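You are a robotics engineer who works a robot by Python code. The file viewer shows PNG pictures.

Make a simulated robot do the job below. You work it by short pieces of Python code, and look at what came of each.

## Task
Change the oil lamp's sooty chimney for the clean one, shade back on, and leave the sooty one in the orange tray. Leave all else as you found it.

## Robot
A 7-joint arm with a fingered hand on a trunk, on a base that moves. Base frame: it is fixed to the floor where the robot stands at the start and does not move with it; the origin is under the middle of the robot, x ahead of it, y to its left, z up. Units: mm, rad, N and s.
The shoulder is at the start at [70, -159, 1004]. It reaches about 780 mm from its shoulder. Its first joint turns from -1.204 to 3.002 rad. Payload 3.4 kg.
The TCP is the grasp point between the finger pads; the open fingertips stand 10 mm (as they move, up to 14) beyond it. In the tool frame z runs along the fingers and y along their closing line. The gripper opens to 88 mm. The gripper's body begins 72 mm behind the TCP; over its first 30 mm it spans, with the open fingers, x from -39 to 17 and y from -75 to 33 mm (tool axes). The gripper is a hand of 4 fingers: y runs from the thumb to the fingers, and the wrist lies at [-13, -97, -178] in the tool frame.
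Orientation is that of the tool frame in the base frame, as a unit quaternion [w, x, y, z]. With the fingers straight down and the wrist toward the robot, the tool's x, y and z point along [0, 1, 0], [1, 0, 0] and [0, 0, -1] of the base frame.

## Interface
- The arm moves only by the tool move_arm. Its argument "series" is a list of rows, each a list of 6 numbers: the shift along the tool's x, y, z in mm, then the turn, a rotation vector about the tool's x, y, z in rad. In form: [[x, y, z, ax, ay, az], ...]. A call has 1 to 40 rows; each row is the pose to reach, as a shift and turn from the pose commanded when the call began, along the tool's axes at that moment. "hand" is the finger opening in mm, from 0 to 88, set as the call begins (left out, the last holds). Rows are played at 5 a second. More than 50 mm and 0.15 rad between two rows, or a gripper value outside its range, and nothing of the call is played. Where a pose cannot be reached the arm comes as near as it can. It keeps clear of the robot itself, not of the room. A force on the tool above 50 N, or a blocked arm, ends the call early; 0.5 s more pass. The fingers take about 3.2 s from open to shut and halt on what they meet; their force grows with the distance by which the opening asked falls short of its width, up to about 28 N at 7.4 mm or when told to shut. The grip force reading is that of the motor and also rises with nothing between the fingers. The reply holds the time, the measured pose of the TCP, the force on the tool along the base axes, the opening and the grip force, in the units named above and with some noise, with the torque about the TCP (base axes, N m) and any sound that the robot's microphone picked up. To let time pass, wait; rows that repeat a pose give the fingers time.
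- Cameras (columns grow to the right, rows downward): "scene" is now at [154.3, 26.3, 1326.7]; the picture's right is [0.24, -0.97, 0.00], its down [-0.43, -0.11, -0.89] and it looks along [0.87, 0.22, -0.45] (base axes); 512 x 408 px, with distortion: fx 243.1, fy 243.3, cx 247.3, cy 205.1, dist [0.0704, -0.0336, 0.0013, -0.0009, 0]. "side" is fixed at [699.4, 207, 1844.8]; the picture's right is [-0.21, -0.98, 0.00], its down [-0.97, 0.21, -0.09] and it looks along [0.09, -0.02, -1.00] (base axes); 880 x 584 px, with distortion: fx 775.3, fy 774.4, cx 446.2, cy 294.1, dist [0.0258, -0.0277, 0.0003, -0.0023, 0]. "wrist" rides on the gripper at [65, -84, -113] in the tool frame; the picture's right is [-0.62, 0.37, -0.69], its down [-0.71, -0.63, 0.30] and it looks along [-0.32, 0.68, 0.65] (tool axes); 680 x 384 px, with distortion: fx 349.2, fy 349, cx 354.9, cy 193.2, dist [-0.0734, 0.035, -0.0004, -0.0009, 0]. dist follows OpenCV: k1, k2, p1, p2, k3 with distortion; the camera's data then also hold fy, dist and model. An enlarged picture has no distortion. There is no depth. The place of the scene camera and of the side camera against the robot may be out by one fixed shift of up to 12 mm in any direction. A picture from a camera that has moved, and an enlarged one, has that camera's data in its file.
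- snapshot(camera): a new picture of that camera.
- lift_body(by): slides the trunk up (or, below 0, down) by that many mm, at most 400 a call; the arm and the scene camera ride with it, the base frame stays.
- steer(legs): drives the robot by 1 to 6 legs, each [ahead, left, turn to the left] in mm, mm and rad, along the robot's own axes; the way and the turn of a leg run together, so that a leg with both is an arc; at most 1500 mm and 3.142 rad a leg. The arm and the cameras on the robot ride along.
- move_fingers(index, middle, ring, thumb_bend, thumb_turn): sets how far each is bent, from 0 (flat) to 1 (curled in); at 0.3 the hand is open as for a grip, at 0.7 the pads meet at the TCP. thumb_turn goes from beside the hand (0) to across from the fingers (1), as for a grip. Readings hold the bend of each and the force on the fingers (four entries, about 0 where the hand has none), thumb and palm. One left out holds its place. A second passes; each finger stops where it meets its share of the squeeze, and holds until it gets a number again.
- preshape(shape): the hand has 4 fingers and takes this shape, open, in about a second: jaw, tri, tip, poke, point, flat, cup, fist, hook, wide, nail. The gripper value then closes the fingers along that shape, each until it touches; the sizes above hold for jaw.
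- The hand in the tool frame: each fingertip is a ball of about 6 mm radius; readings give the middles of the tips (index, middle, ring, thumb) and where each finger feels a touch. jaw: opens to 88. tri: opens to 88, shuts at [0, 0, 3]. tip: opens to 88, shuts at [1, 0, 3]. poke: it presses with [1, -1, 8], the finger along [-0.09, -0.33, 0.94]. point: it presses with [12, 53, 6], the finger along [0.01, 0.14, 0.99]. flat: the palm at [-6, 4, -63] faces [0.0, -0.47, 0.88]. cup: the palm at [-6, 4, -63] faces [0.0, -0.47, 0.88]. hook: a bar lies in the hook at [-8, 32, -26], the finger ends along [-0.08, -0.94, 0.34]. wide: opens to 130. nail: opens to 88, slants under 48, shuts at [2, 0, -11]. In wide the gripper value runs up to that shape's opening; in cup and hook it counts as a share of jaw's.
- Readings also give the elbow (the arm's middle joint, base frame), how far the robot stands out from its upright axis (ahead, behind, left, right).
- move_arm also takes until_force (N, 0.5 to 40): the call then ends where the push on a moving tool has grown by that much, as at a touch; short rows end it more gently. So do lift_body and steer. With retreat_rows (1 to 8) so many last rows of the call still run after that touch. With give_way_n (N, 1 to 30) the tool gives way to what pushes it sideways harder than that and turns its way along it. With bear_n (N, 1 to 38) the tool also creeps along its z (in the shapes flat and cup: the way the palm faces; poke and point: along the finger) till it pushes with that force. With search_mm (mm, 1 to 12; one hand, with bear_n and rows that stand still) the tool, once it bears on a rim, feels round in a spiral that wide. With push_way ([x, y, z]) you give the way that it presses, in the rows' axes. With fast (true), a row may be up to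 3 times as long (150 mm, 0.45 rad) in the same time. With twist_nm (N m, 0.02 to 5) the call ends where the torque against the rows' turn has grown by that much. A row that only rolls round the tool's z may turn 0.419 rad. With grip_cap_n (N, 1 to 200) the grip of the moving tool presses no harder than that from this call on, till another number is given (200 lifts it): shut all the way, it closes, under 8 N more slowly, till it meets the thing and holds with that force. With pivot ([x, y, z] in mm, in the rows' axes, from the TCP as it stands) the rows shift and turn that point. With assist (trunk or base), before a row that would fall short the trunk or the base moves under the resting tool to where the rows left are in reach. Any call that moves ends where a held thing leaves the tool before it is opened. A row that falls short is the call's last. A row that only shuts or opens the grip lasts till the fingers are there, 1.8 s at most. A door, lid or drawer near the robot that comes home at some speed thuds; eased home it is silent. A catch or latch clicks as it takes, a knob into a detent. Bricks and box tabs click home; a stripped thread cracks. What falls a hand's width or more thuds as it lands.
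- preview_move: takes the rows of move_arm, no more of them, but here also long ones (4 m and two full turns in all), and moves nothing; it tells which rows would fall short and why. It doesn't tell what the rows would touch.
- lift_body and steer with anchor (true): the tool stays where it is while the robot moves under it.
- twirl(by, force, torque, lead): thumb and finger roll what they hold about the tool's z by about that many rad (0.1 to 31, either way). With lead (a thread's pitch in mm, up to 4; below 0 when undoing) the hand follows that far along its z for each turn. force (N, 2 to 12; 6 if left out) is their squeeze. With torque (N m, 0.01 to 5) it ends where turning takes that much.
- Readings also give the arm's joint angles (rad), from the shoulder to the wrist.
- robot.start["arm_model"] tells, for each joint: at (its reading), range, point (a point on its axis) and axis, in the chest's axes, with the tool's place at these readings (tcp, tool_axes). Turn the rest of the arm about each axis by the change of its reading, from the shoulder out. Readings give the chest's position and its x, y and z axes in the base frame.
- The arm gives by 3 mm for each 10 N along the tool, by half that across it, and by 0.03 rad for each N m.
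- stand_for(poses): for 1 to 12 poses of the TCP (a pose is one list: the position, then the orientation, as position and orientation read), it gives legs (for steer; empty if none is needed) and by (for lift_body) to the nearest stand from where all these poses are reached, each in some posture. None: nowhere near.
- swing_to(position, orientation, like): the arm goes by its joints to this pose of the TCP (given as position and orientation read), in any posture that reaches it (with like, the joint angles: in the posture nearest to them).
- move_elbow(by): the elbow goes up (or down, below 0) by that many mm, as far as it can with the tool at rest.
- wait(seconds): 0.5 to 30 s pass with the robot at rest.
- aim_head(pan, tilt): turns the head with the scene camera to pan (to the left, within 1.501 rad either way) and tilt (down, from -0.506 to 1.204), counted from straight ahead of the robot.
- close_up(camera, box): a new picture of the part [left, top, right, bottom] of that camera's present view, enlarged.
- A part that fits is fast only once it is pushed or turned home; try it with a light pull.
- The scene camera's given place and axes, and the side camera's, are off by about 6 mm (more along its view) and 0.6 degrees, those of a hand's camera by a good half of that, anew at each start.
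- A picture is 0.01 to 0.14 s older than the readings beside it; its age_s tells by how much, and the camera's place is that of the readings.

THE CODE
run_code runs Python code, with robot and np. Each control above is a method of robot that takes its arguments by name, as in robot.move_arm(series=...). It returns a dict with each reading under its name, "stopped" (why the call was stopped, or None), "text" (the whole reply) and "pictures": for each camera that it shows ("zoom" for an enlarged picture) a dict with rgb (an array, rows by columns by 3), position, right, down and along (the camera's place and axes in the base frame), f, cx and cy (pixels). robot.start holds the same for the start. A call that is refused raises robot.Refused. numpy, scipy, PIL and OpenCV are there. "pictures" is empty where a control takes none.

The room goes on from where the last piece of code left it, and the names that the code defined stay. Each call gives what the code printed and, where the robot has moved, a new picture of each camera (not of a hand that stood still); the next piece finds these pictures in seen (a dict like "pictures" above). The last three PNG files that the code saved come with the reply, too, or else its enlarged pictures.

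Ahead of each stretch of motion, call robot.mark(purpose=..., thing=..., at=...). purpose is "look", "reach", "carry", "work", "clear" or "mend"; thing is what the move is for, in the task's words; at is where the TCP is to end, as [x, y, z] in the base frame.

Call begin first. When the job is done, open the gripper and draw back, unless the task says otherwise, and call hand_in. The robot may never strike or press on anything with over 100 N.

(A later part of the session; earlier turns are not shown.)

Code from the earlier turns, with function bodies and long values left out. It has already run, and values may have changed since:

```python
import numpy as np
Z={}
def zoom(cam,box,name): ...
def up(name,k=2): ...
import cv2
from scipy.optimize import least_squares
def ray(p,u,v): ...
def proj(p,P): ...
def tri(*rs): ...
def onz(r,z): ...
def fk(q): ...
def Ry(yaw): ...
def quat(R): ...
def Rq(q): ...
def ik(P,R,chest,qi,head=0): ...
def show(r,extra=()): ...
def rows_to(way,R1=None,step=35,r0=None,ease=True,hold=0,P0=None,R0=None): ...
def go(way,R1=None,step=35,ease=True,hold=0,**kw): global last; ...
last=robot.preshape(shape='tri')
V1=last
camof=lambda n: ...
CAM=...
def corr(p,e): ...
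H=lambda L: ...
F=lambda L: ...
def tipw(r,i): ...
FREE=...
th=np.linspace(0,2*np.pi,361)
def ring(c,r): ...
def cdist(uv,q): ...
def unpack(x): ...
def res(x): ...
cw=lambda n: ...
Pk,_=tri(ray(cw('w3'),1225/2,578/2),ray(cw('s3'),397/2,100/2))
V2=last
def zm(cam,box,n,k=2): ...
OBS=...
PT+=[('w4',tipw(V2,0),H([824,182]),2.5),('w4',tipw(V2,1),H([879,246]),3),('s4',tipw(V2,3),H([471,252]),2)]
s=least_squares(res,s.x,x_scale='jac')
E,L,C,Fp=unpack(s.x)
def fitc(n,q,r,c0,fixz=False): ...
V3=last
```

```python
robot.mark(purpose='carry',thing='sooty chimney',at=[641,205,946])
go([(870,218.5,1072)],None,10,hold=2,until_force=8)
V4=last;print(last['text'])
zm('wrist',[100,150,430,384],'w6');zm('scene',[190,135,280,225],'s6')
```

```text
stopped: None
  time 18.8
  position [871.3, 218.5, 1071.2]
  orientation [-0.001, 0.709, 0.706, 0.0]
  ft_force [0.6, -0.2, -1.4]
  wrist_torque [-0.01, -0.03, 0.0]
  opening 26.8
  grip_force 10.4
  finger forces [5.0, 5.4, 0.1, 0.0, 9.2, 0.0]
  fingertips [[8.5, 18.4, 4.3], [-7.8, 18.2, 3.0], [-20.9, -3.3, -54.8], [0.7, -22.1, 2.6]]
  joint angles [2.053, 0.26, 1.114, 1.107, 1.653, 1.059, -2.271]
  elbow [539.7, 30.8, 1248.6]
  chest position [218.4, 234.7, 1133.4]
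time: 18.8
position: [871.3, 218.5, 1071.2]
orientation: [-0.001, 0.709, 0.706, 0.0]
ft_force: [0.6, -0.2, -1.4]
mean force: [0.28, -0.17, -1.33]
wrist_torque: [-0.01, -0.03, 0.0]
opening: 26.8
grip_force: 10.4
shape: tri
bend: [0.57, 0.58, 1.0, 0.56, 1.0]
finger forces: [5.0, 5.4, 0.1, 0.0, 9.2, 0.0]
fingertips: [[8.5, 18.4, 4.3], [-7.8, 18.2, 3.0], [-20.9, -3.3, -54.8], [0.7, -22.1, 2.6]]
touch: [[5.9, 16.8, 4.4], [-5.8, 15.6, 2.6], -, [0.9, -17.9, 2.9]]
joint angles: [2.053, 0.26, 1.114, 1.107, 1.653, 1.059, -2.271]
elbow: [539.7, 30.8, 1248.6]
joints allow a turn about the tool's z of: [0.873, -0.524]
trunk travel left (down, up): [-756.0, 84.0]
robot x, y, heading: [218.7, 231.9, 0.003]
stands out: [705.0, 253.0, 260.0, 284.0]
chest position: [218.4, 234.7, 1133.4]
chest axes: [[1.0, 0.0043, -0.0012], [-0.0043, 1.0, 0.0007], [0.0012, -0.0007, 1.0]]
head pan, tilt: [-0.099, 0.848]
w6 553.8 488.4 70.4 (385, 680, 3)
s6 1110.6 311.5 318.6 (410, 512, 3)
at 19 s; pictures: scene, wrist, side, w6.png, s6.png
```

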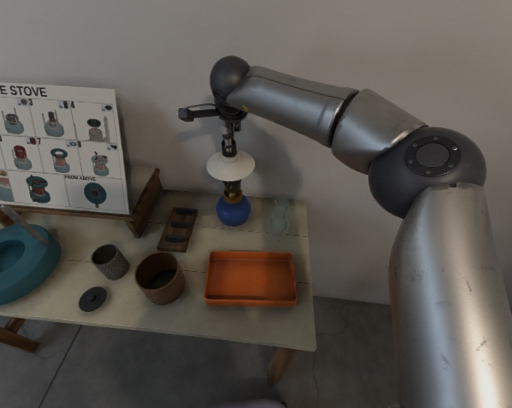

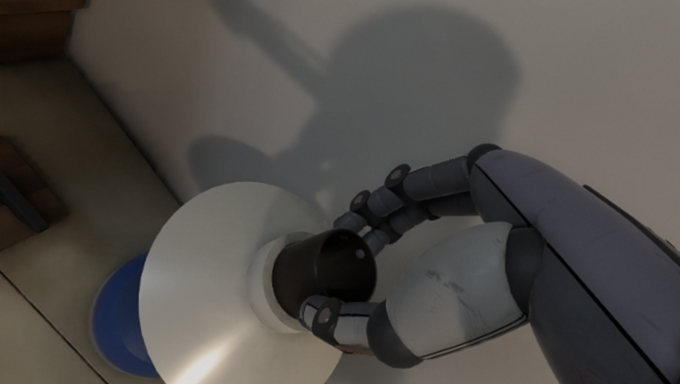

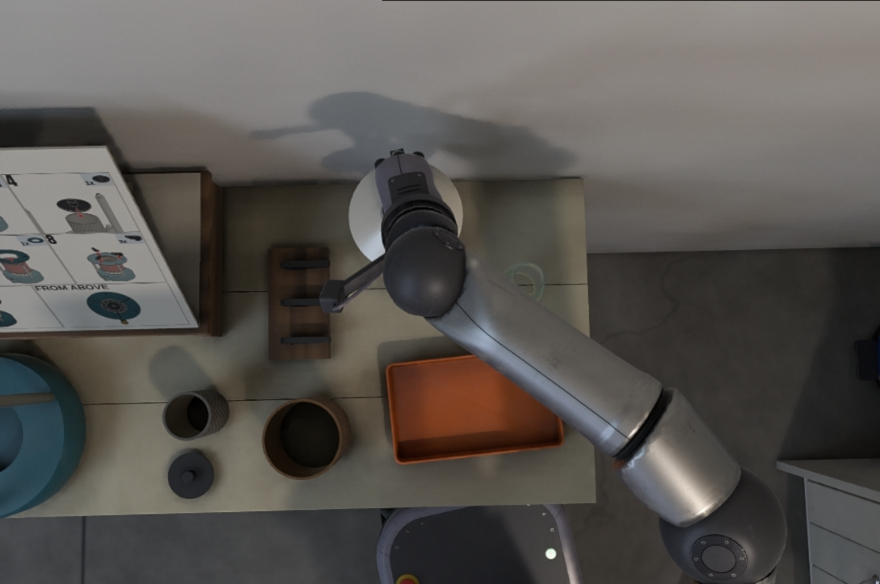

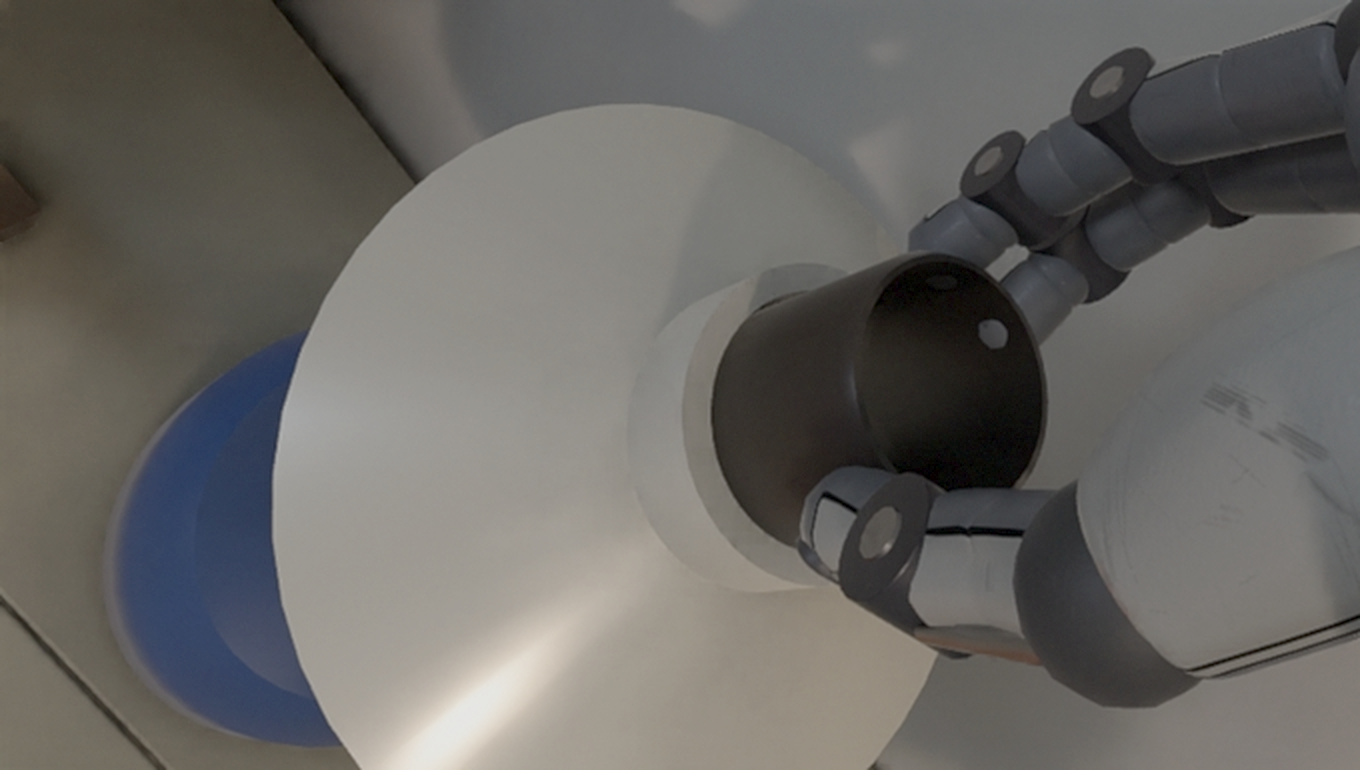

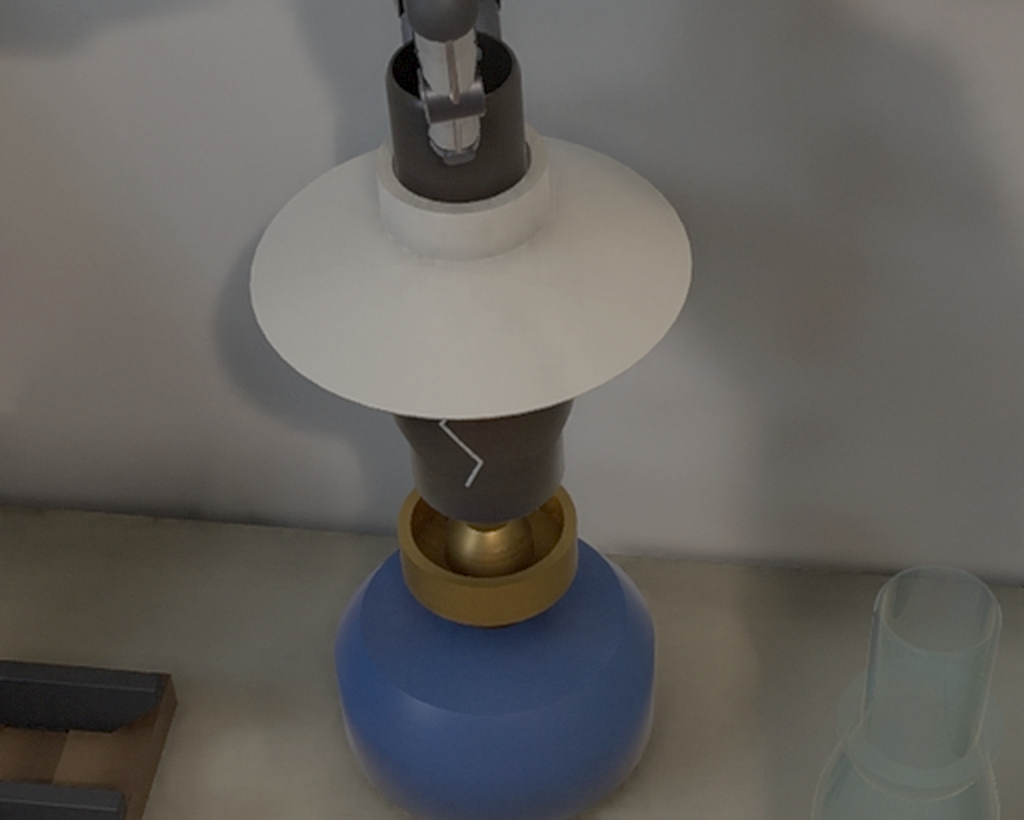

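```python
def ring3(top,ax,d,r):
    ax=ax/np.linalg.norm(ax);u=np.cross([0,1,0],ax);u/=np.linalg.norm(u);v=np.cross(ax,u)
    return np.array(top)-ax*d+r*(np.outer(np.cos(th),u)+np.outer(np.sin(th),v))
G={'top':(0,17.1),'coltop':(29.4,23.36),'rim':(66.7,62.7),'colbot':(44.5,23.5),'bot':(150,22.5)}
def fitpose(obs,t0):
    def f(x):
        return np.concatenate([cdist(proj(cw(n),ring3(x[:3],np.r_[x[3:5],1],*G[k])),q) for n,k,q in obs])
    t=least_squares(f,np.r_[t0,0,0],x_scale=[1,1,1,.01,.01]);sd=np.sqrt(np.diag(np.linalg.inv(t.jac.T@t.jac)))
    print('top',t.x[:3].round(1),'tilt',t.x[3:].round(4),'bottom',(t.x[:3]-150*np.r_[t.x[3:],1]/np.linalg.norm(np.r_[t.x[3:],1])).round(1),'rms',np.sqrt(np.mean(t.fun**2)).round(2),'sd',sd.round(3));return t.x
o5=[('w5','rim',H([(490,82),(304,140),(172,302),(129,480),(150,640),(207,754),(620,108),(700,160),(793,675)])),
('w5','top',H([(820,247),(757,295),(744,365),(760,440),(935,400),(915,322),(870,267),(922,465)])),
('w5','coltop',H([(556,400),(580,312),(675,251),(575,490),(620,550)])),
('s5','rim',H([(265,332),(688,322),(478,477)]))]
o6=[('w6','rim',H([(635,103),(416,185),(307,335),(272,500),(295,650),(343,746),(750,130),(840,188),(937,660)])),
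('w6','top',H([(932,252),(868,300),(856,370),(872,440),(1047,400),(1028,325),(985,272),(1035,462)])),
('w6','coltop',H([(682,410),(706,322),(805,263),(702,500),(760,568)])),
('s6','rim',H([(250,283),(692,264),(472,419),(395,413),(573,398),(375,150),(560,142)])),
('s6','bot',H([(488,525),(440,511),(540,506)]))]
fitpose(o5,[869,218,1038]);print(V3['position']);fitpose(o6,[871,218,1080]);print(V4['position'])
zm('wrist',[100,150,430,384],'w6b')
print(np.abs(Z['w6b']['rgb'].astype(float)-Z['w6']['rgb']).mean())
```

```text
top [ 865.8  217.9 1037.4] tilt [-0.017 -0.   ] bottom [868.4 217.9 887.4] rms 1.1 sd [0.204 0.172 0.237 0.003 0.003]
[869.3, 218.5, 1024.5]
top [ 867.1  219.  1076.8] tilt [-0.001  0.018] bottom [867.3 216.2 926.8] rms 0.94 sd [0.176 0.162 0.222 0.002 0.003]
[871.3, 218.5, 1071.2]
w6b 553.8 488.4 70.4 (385, 680, 3)
0.88703081232493
at 19 s; pictures: w6b.png
```

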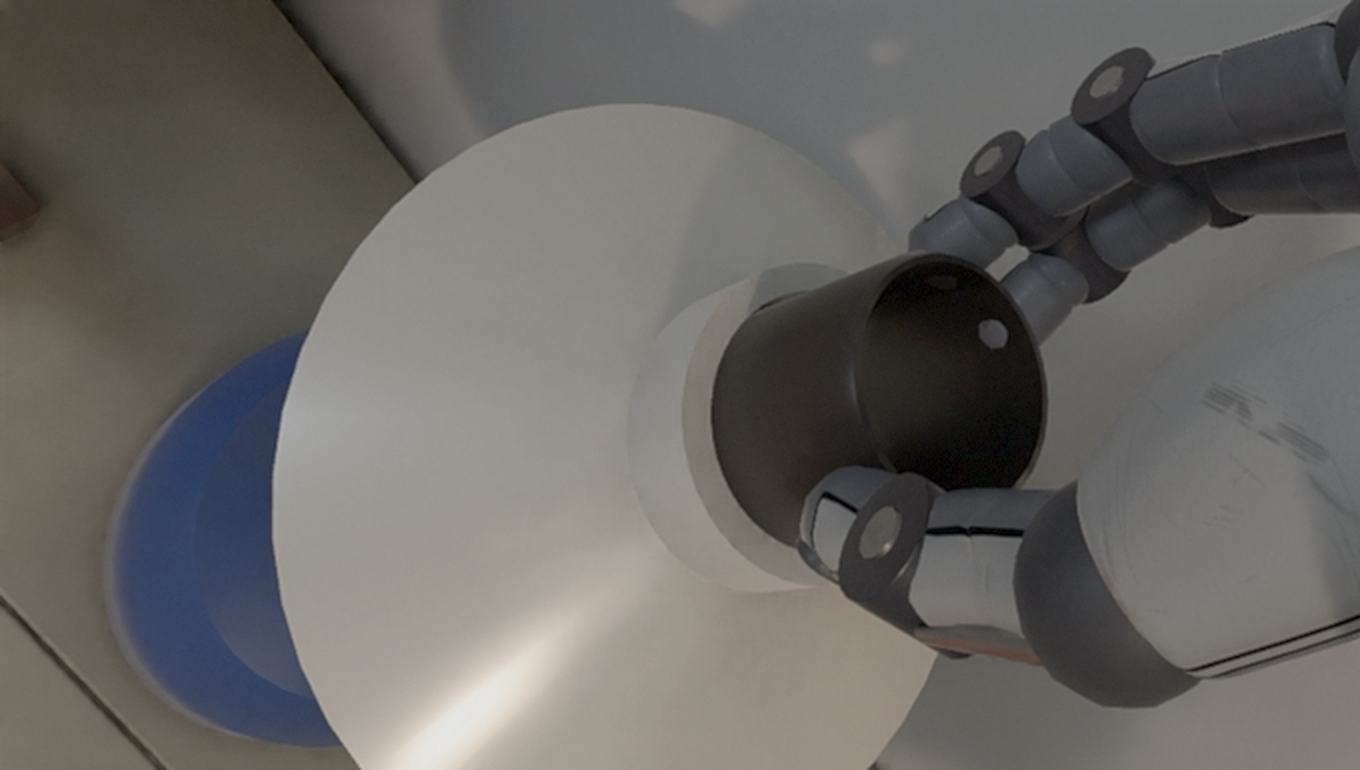

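```python
sn=robot.snapshot(camera='wrist');print(sn.keys(),sn.get('time'),V4['pictures'].keys())
def shift(a,b,box):
    g=lambda im:cv2.cvtColor(im[box[1]:box[3],box[0]:box[2]],cv2.COLOR_RGB2GRAY).astype(np.float32)
    w=np.eye(2,3,dtype=np.float32);_,w=cv2.findTransformECC(g(a),g(b),w,cv2.MOTION_TRANSLATION);return w[:,2]
if 'wrist' in V4['pictures']: print(shift(V4['pictures']['wrist']['rgb'],sn['pictures']['wrist']['rgb'],(255,225,325,295)))
print(shift(Z['w6']['rgb'],Z['w6b']['rgb'],(340,120,440,230)))
last=robot.wait(seconds=0.5);print(last['text'])
zoom('wrist',[100,150,430,384],'w6c');print(shift(Z['w6']['rgb'],Z['w6c']['rgb'],(340,120,440,230)))
```

```text
dict_keys(['stopped', 'text', 'taken', 'pictures']) None dict_keys([])
[0.003 0.012]
time: 19.3
position: [871.3, 218.5, 1071.2]
orientation: [-0.001, 0.709, 0.706, 0.0]
ft_force: [0.2, 0.6, -1.8]
mean force: [-0.22, 0.44, -0.87]
wrist_torque: [0.0, 0.01, 0.0]
opening: 27.3
grip_force: 10.3
shape: tri
bend: [0.57, 0.58, 1.0, 0.56, 1.0]
finger forces: [6.0, 5.2, 0.0, 0.0, 9.3, 0.1]
fingertips: [[6.7, 19.1, 3.7], [-7.8, 18.2, 3.0], [-20.9, -3.3, -54.8], [1.6, -22.2, 3.4]]
touch: [[4.8, 16.2, 4.2], [-6.0, 15.8, 3.1], -, [0.8, -18.2, 3.2]]
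joint angles: [2.054, 0.26, 1.114, 1.107, 1.651, 1.059, -2.271]
elbow: [539.7, 30.8, 1248.6]
trunk travel left (down, up): [-756.0, 84.0]
robot x, y, heading: [218.7, 231.9, 0.003]
stands out: [705.0, 253.0, 260.0, 284.0]
chest position: [218.4, 234.7, 1133.4]
chest axes: [[1.0, 0.0043, -0.0012], [-0.0043, 1.0, 0.0007], [0.0012, -0.0007, 1.0]]
head pan, tilt: [-0.099, 0.848]
w6c 553.8 488.4 70.4 (385, 680, 3)
[-0.951 -0.116]
at 19 s; pictures: scene, wrist, side, w6c.png
```

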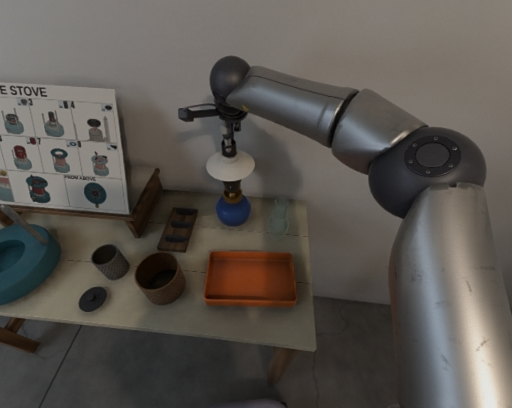

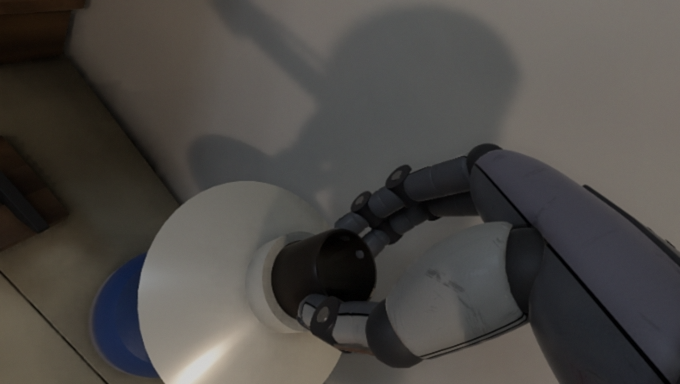

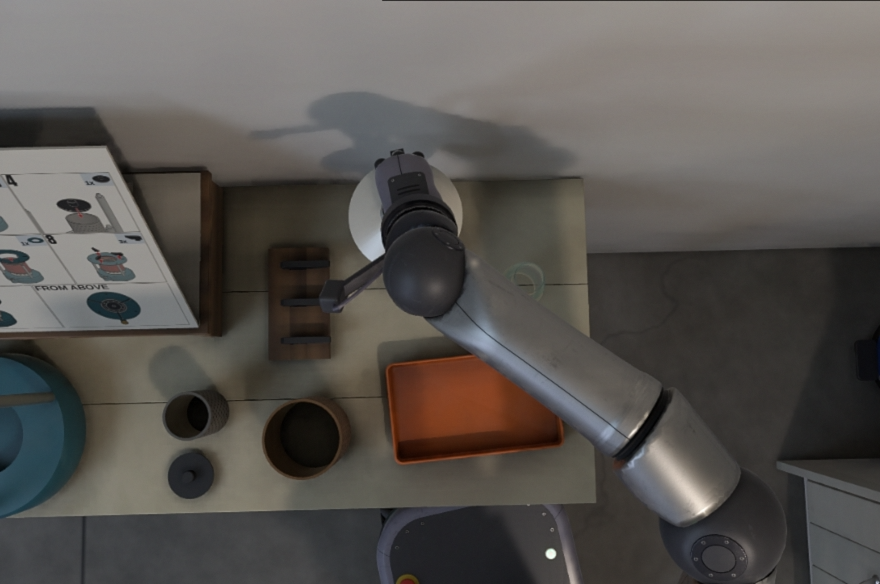

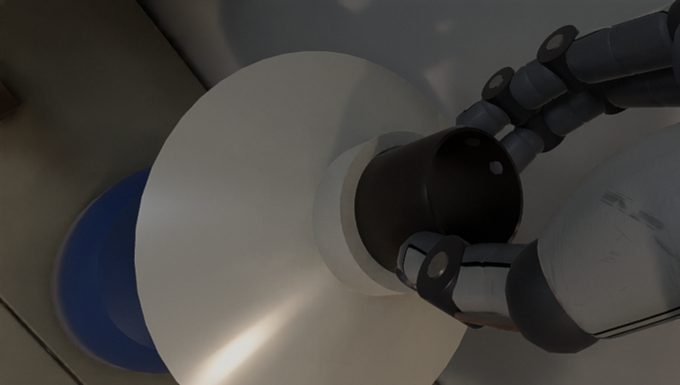

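```python
robot.mark(purpose='carry',thing='sooty chimney',at=[646,205,952])
go([(868,218,1083),(850,217,1090),(800,214,1087),(700,208,1048),(658,205.5,1013),(647,205,988),(646,205,961)],None,34,grip_cap_n=15)
V5=last
zm('wrist',[100,150,430,384],'w7');zm('scene',[195,215,295,315],'s7')
print(shift(Z['w6c']['rgb'],Z['w7']['rgb'],(340,120,440,230)))
```

```text
stopped: None
  time 22.4
  position [643.2, 203.8, 960.8]
  orientation [-0.001, 0.709, 0.706, 0.0]
  ft_force [0.1, 0.4, -1.4]
  wrist_torque [-0.02, 0.0, 0.0]
  opening 26.6
  grip_force 14.3
  finger forces [7.4, 6.5, 0.1, 0.0, 13.4, 0.0]
  fingertips [[8.5, 19.2, 3.7], [-7.8, 18.2, 3.0], [-20.9, -3.3, -54.8], [0.6, -22.4, 2.1]]
  joint angles [2.271, 0.586, 0.909, 2.306, 1.154, 1.087, -1.326]
  elbow [486.5, -58.8, 1279.9]
  chest position [216.7, 234.0, 1133.0]
w7 553.8 488.4 70.4 (385, 680, 3)
s7 1011.9 265.2 -41.0 (410, 512, 3)
[ 0.809 -0.415]
at 22 s; pictures: scene, wrist, side, w7.png, s7.png
```

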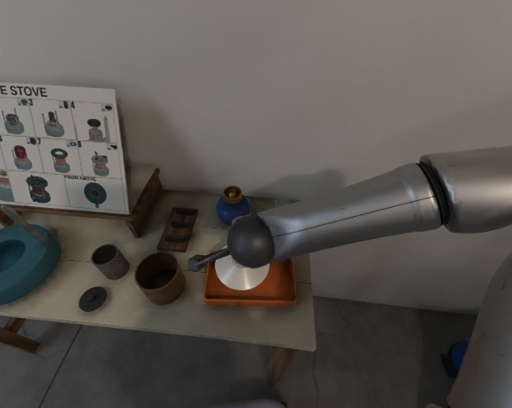

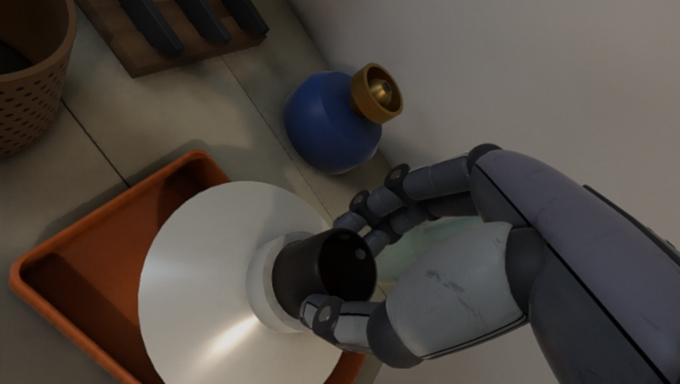

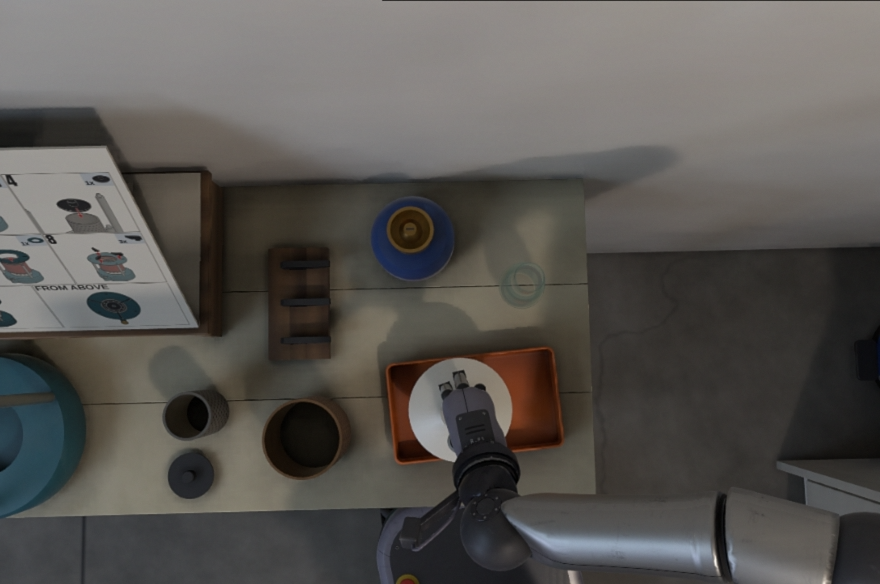

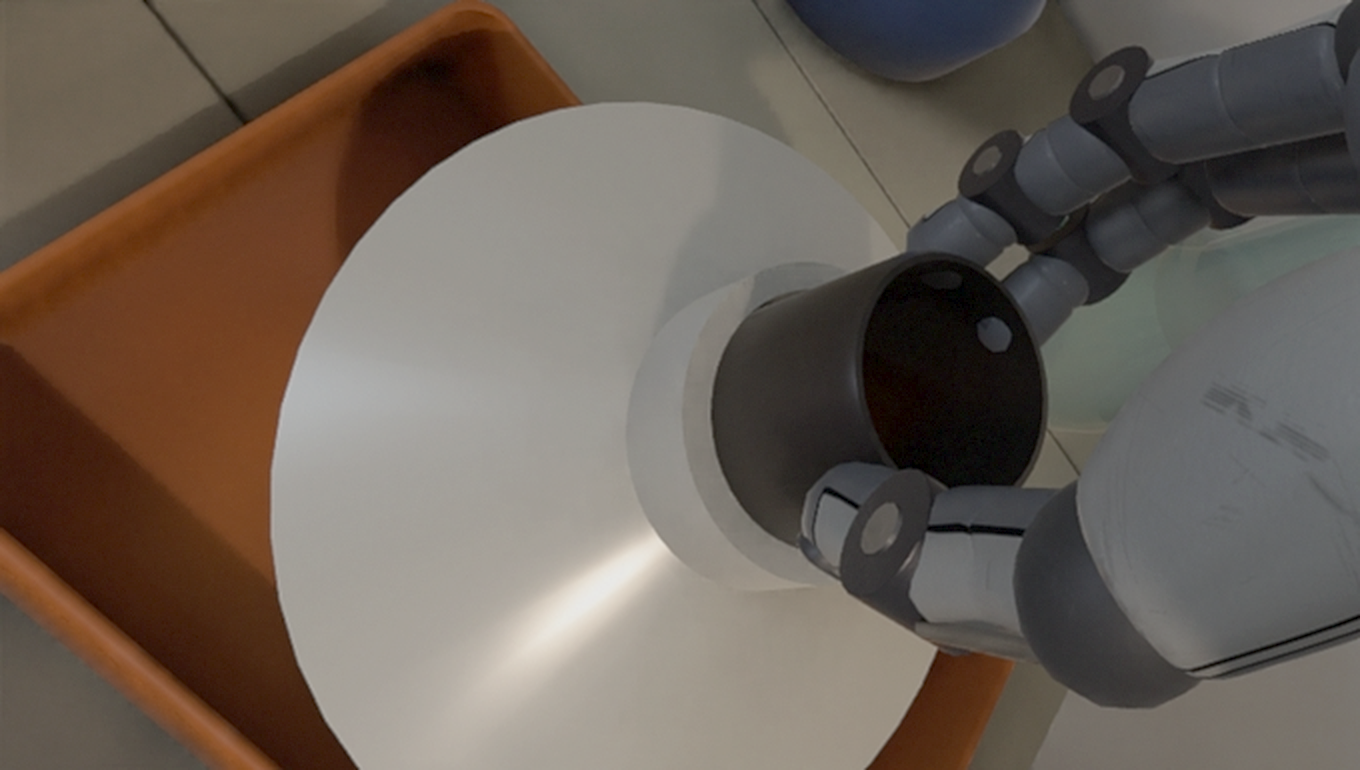

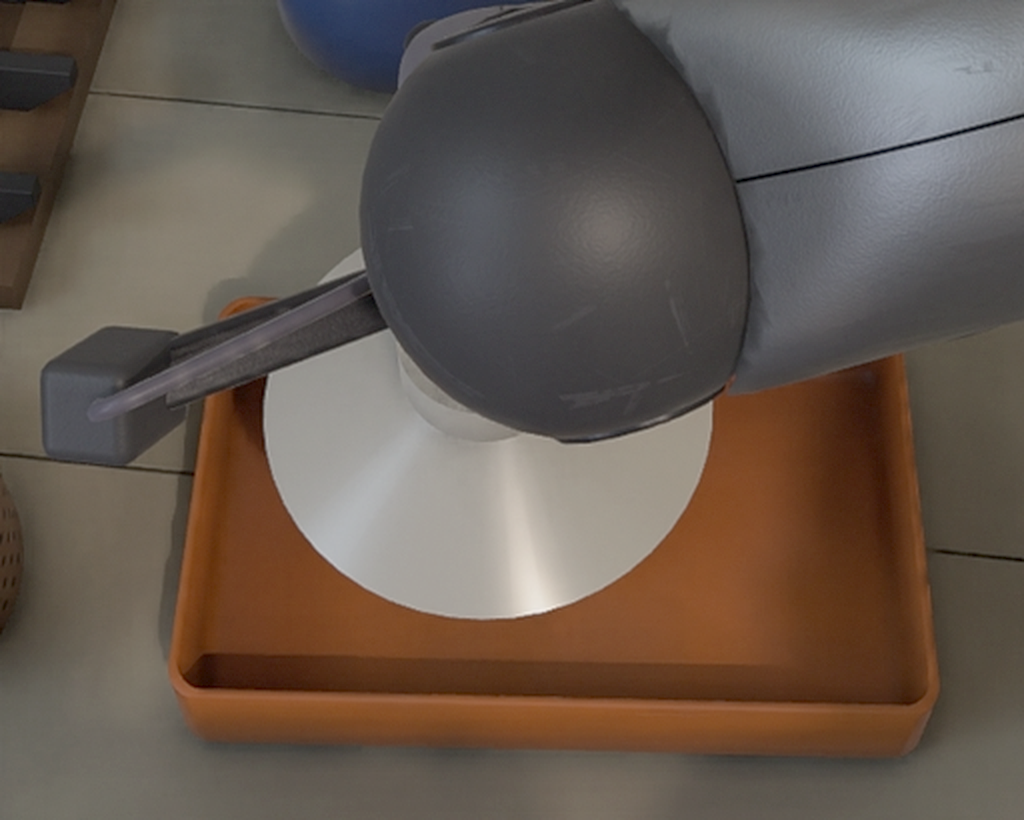

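```python
zm('side',[360,180,560,315],'d8',1);zm('wrist',[320,50,440,135],'w8');zm('scene',[205,170,300,240],'s8')
go([(643.2,203.8,943)],None,1.5,ease=False,until_force=2.0)
V6=last
```

```text
d8 3327.5 380.4 490.2 (580, 880, 3)
w8 1542.4 226.6 642.5 (385, 680, 3)
s8 1313.4 227.8 205.2 (410, 512, 3)
stopped: stopped in row 10: the force on the tool changed by as much as was asked; the commanded pose now lies on the row's line, as far along as the tool got
  time 24.9
  position [643.6, 204.6, 951.2]
  orientation [-0.001, 0.709, 0.706, 0.0]
  ft_force [0.0, -0.3, -0.4]
  wrist_torque [0.01, 0.01, -0.03]
  opening 27.4
  grip_force 14.8
  finger forces [9.2, 7.8, 0.0, 0.0, 14.5, 0.0]
  fingertips [[6.2, 18.8, 3.0], [-7.8, 18.2, 3.0], [-20.9, -3.3, -54.8], [0.6, -22.4, 2.1]]
  joint angles [2.246, 0.574, 0.894, 2.304, 1.117, 1.082, -1.299]
  elbow [492.2, -57.7, 1274.3]
  chest position [216.6, 233.9, 1133.0]
time: 24.9
position: [643.6, 204.6, 951.2]
orientation: [-0.001, 0.709, 0.706, 0.0]
ft_force: [0.0, -0.3, -0.4]
wrist_torque: [0.01, 0.01, -0.03]
opening: 27.4
grip_force: 14.8
shape: tri
bend: [0.58, 0.58, 1.0, 0.56, 1.0]
finger forces: [9.2, 7.8, 0.0, 0.0, 14.5, 0.0]
fingertips: [[6.2, 18.8, 3.0], [-7.8, 18.2, 3.0], [-20.9, -3.3, -54.8], [0.6, -22.4, 2.1]]
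touch: [[4.7, 16.1, 2.9], [-6.6, 15.9, 3.5], -, [0.7, -17.9, 2.1]]
joint angles: [2.246, 0.574, 0.894, 2.304, 1.117, 1.082, -1.299]
elbow: [492.2, -57.7, 1274.3]
joints allow a turn about the tool's z of: [5.585, -0.873]
trunk travel left (down, up): [-756.0, 84.0]
robot x, y, heading: [218.7, 231.9, 0.003]
stands out: [478.0, 253.0, 260.0, 366.0]
chest position: [216.6, 233.9, 1133.0]
chest axes: [[1.0, 0.0043, -0.0006], [-0.0043, 1.0, 0.001], [0.0006, -0.001, 1.0]]
head pan, tilt: [-0.099, 0.848]
stopped in row 10: the force on the tool changed by as much as was asked; the commanded pose now lies on the row's line, as far along as the tool got
at 25 s; pictures: scene, wrist, side, d8.png, w8.png, s8.png
```

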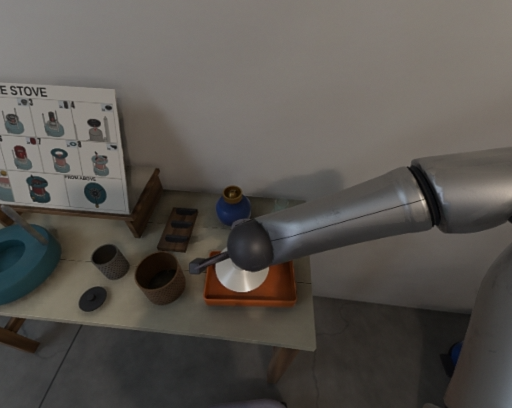

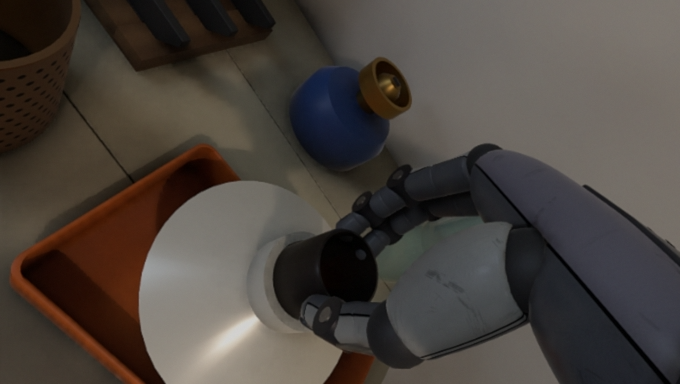

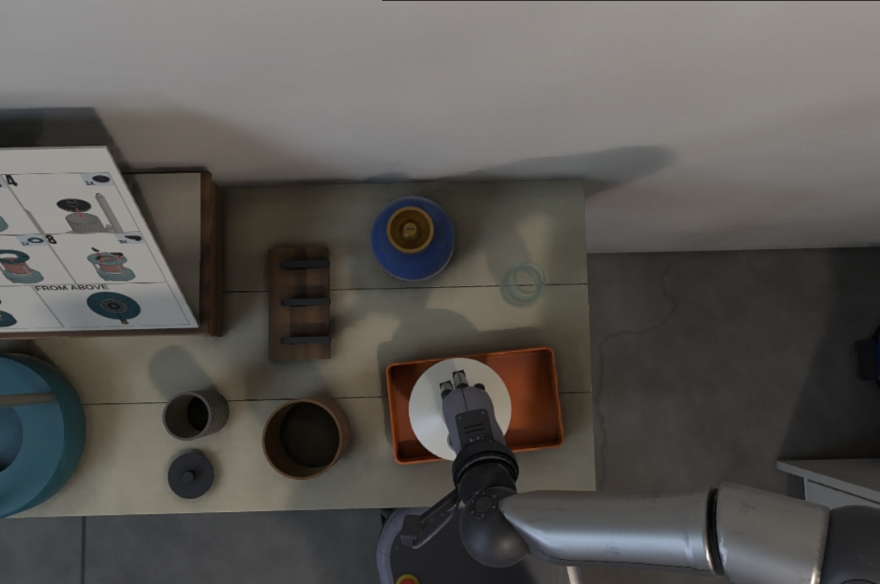

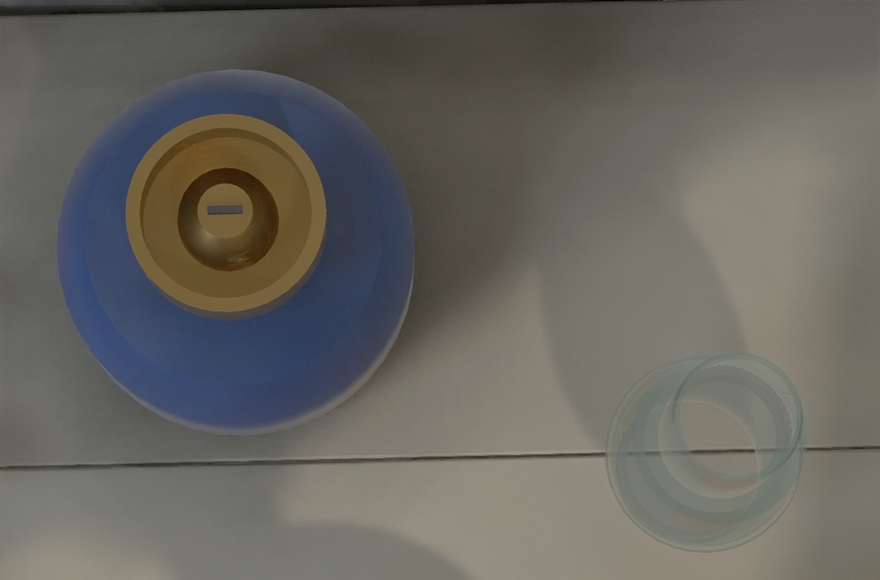

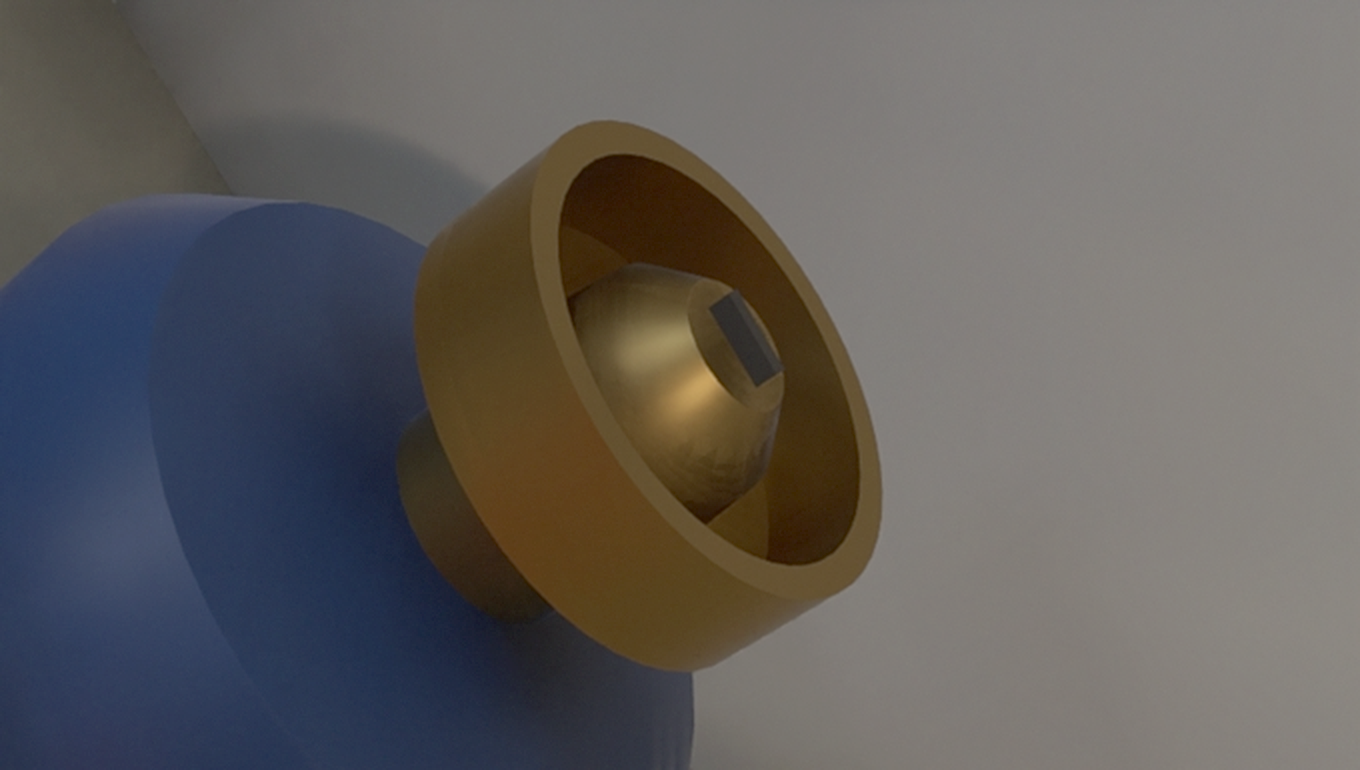

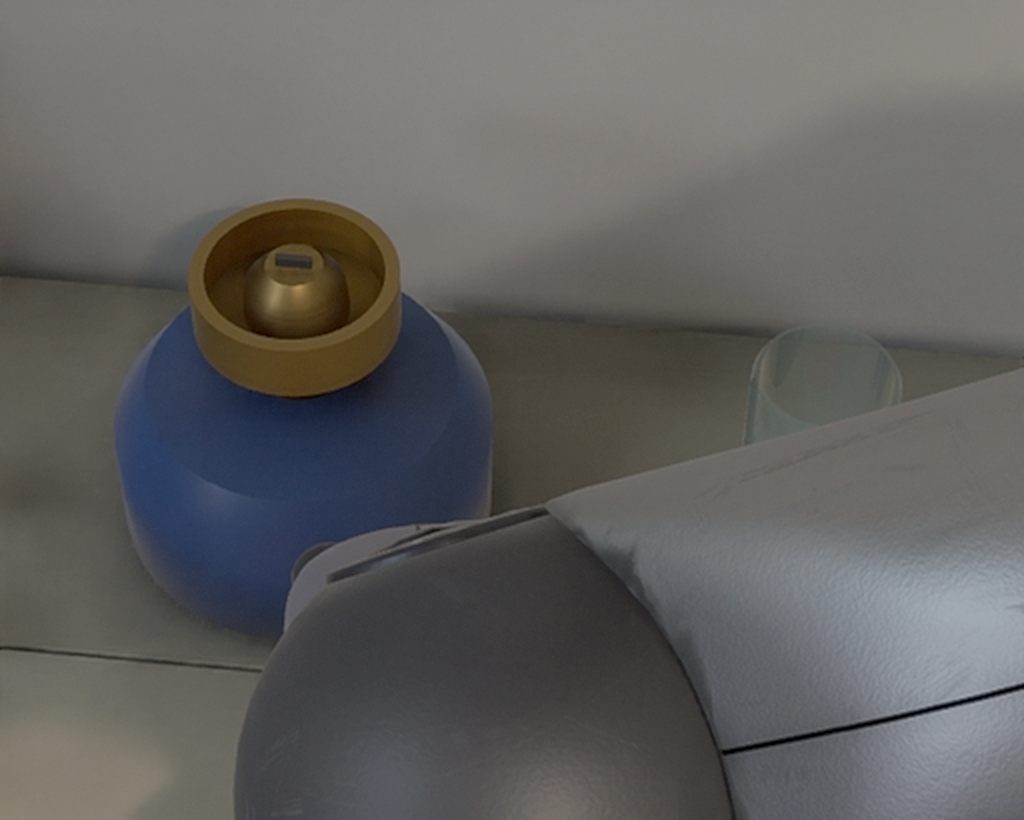

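```python
robot.mark(purpose='clear',thing='sooty chimney',at=[644,204,988])
last=robot.move_arm(series=[[0,0,0,0,0,0]],hand=58);show(last);V7=last
OBS+=[('w8','cuptop',H([(608,120),(550,150),(529,225),(545,325),(600,440),(690,547),(800,600),(860,575),(883,495),(860,380),(800,265),(700,162)])),
('d8','cuptop',F([(226,113),(125.5,212),(326.5,212),(226,312)])),
('s8','cuptop',H([(295,199),(189,275),(401,273),(295,351)])),
('w8','cupbot',H([(414,310),(432,420),(490,535),(570,625),(680,671)])),
('s8','cupbot',H([(297,396),(240,383),(355,380)]))]
FREE['cleantop']+=[('d8',F([737,417])),('s8',H([826,377]))]
s=least_squares(res,s.x,x_scale='jac',loss='soft_l1');E,L,C,Fp=unpack(s.x)
print(E,L,C,Fp,np.sqrt(np.mean(s.fun**2)),np.abs(s.fun).max())
for n,k,q in OBS[-5:]: print(n,k,fitc(n,q,C[k][1],[*L,C[k][0]],True))
zm('wrist',[100,150,430,384],'w9')
```

```text
stopped: None
  time 26.3
  position [643.6, 204.7, 951.5]
  orientation [-0.001, 0.709, 0.706, 0.0]
  ft_force [0.7, 0.4, -0.5]
  wrist_torque [-0.01, -0.01, -0.01]
  opening 58.3
  grip_force 0.1
  finger forces [0.0, 0.0, 0.1, 0.1, 0.0, 0.0]
  fingertips [[6.6, 35.0, 2.7], [-8.0, 34.5, 2.4], [-21.6, -6.0, -46.5], [0.1, -35.2, 3.4]]
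  joint angles [2.246, 0.574, 0.895, 2.304, 1.115, 1.082, -1.299]
{'scene': array([ 6.104, -5.447,  3.88 , -0.   , -0.003, -0.01 ]), 'side': array([  3.694,  -0.783, -11.924,  -0.001,  -0.005,   0.006]), 'wrist': array([-2.737, -2.815, -0.182,  0.002,  0.003, -0.005])} [869.965 217.535] {'rim': array([970.035,  63.401]), 'top': array([1037.602,   17.229]), 'coltop': array([1007.771,   23.74 ]), 'colbot': array([992.361,  23.371]), 'cuptop': array([901.027,  29.112]), 'cupbot': array([882.697,  28.732]), 'btop': array([856.967,  43.985])} {'cleantop': array([775.214,  92.369, 952.462]), 'corner': array([905.563, -29.407, 802.576]), 'cleanbot': array([775.244,  91.961, 802.543])} 1.0550931389441471 4.204476337661178
w8 cuptop (array([869.8, 217.1]), np.float64(0.87))
d8 cuptop (array([870.1, 217.5]), np.float64(0.37))
s8 cuptop (array([869.9, 217.3]), np.float64(0.03))
w8 cupbot (array([869.8, 217. ]), np.float64(0.22))
s8 cupbot (array([870.1, 217.4]), np.float64(0.38))
w9 553.8 488.4 70.4 (385, 680, 3)
at 26 s; pictures: scene, wrist, side, w9.png
```

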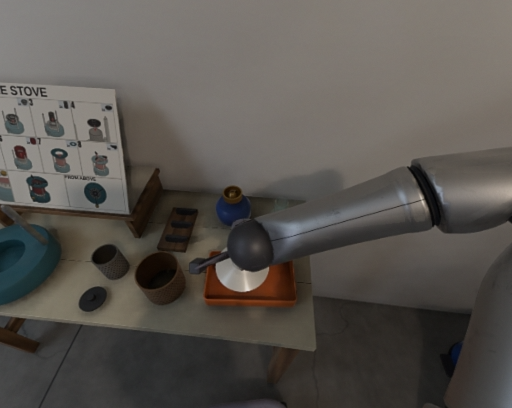

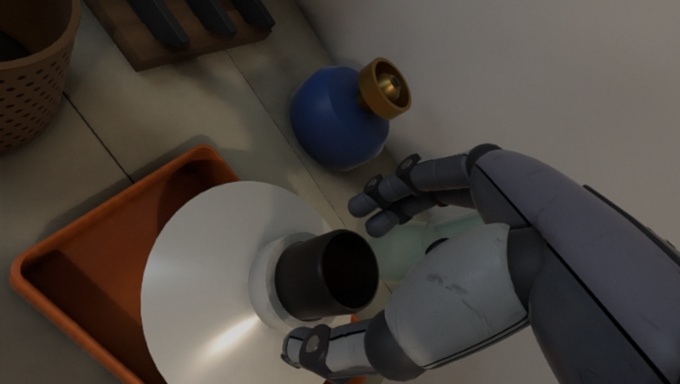

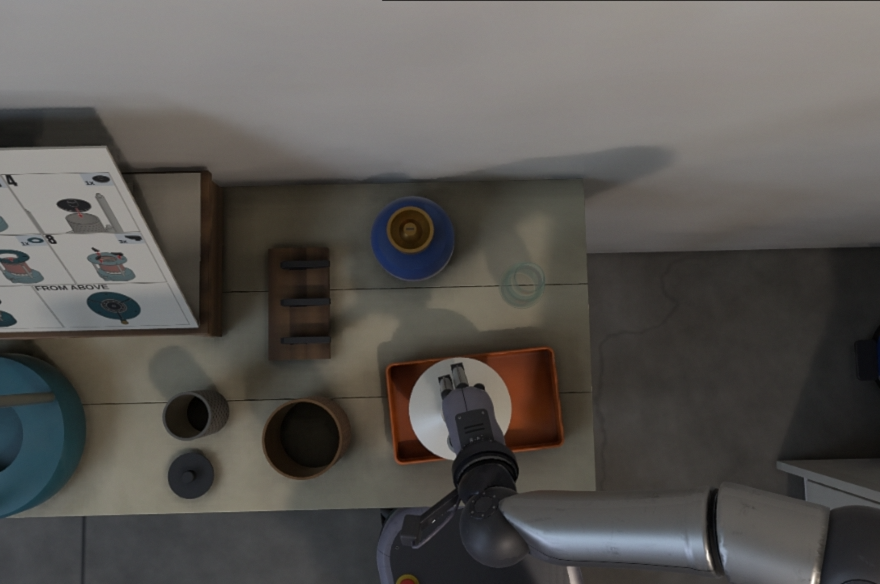

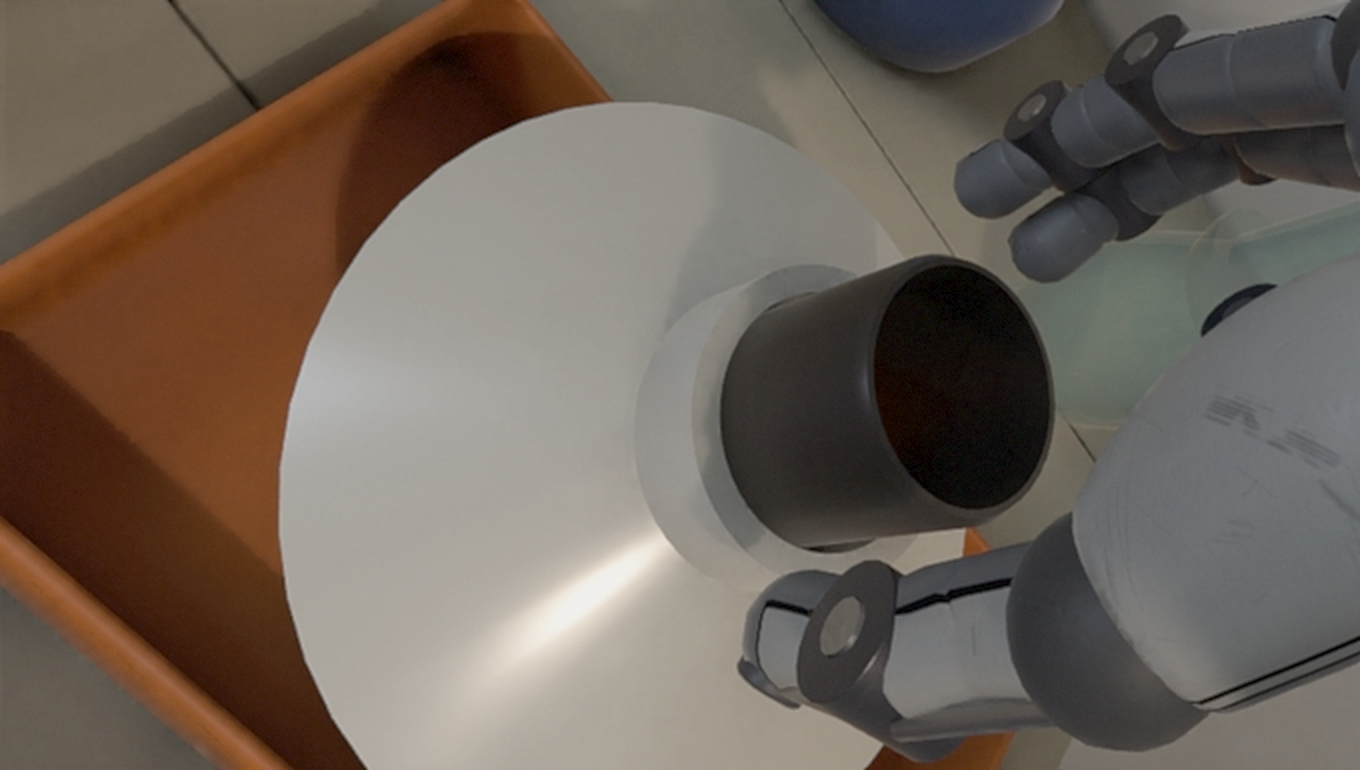

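```python
o9=[('w9','rim',H([(645,101),(500,131),(400,203),(320,320),(278,500),(298,640),(368,768),(750,123),(840,180)])),
('w9','top',H([(940,255),(880,303),(867,370),(882,440),(925,495),(975,514),(1030,485),(1055,408),(1035,328),(990,275)])),
('w9','coltop',H([(691,410),(714,325),(810,265),(710,500),(755,560)]))]
xs=fitpose(o9,[640,204,957])
robot.mark(purpose='reach',thing='clean chimney',at=[778,92.3,935])
go([(643,204.5,980),(655,194,995),(710,148,1002),(765,103,995),(777,93,978),(778,92.3,940)],Ry(0),28,hold=1)
V8=last
zm('wrist',[130,150,460,384],'w10');zm('scene',[235,165,325,250],'s10')
```

```text
top [640.3 205.3 956.9] tilt [0.009 0.004] bottom [638.9 204.7 807. ] rms 1.13 sd [0.214 0.221 0.336 0.003 0.004]
stopped: None
  time 29.4
  position [778.2, 91.6, 937.4]
  orientation [-0.001, 0.708, 0.706, 0.0]
  ft_force [0.5, -0.8, 0.0]
  wrist_torque [0.01, 0.02, 0.0]
  opening 58.8
  grip_force 0.1
  finger forces [0.0, 0.0, 0.0, 0.0, 0.0, 0.1]
  fingertips [[6.6, 35.0, 2.7], [-8.0, 34.5, 2.4], [-21.6, -6.0, -46.5], [0.1, -35.2, 3.4]]
  joint angles [2.145, 0.756, 0.778, 1.829, 1.225, 0.791, -1.895]
  elbow [481.0, -99.9, 1233.0]
  chest position [217.8, 233.2, 1132.2]
w10 555.0 439.1 70.2 (385, 680, 3)
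s10 1174.5 98.9 193.3 (410, 512, 3)
at 29 s; pictures: scene, wrist, side, w10.png, s10.png
```

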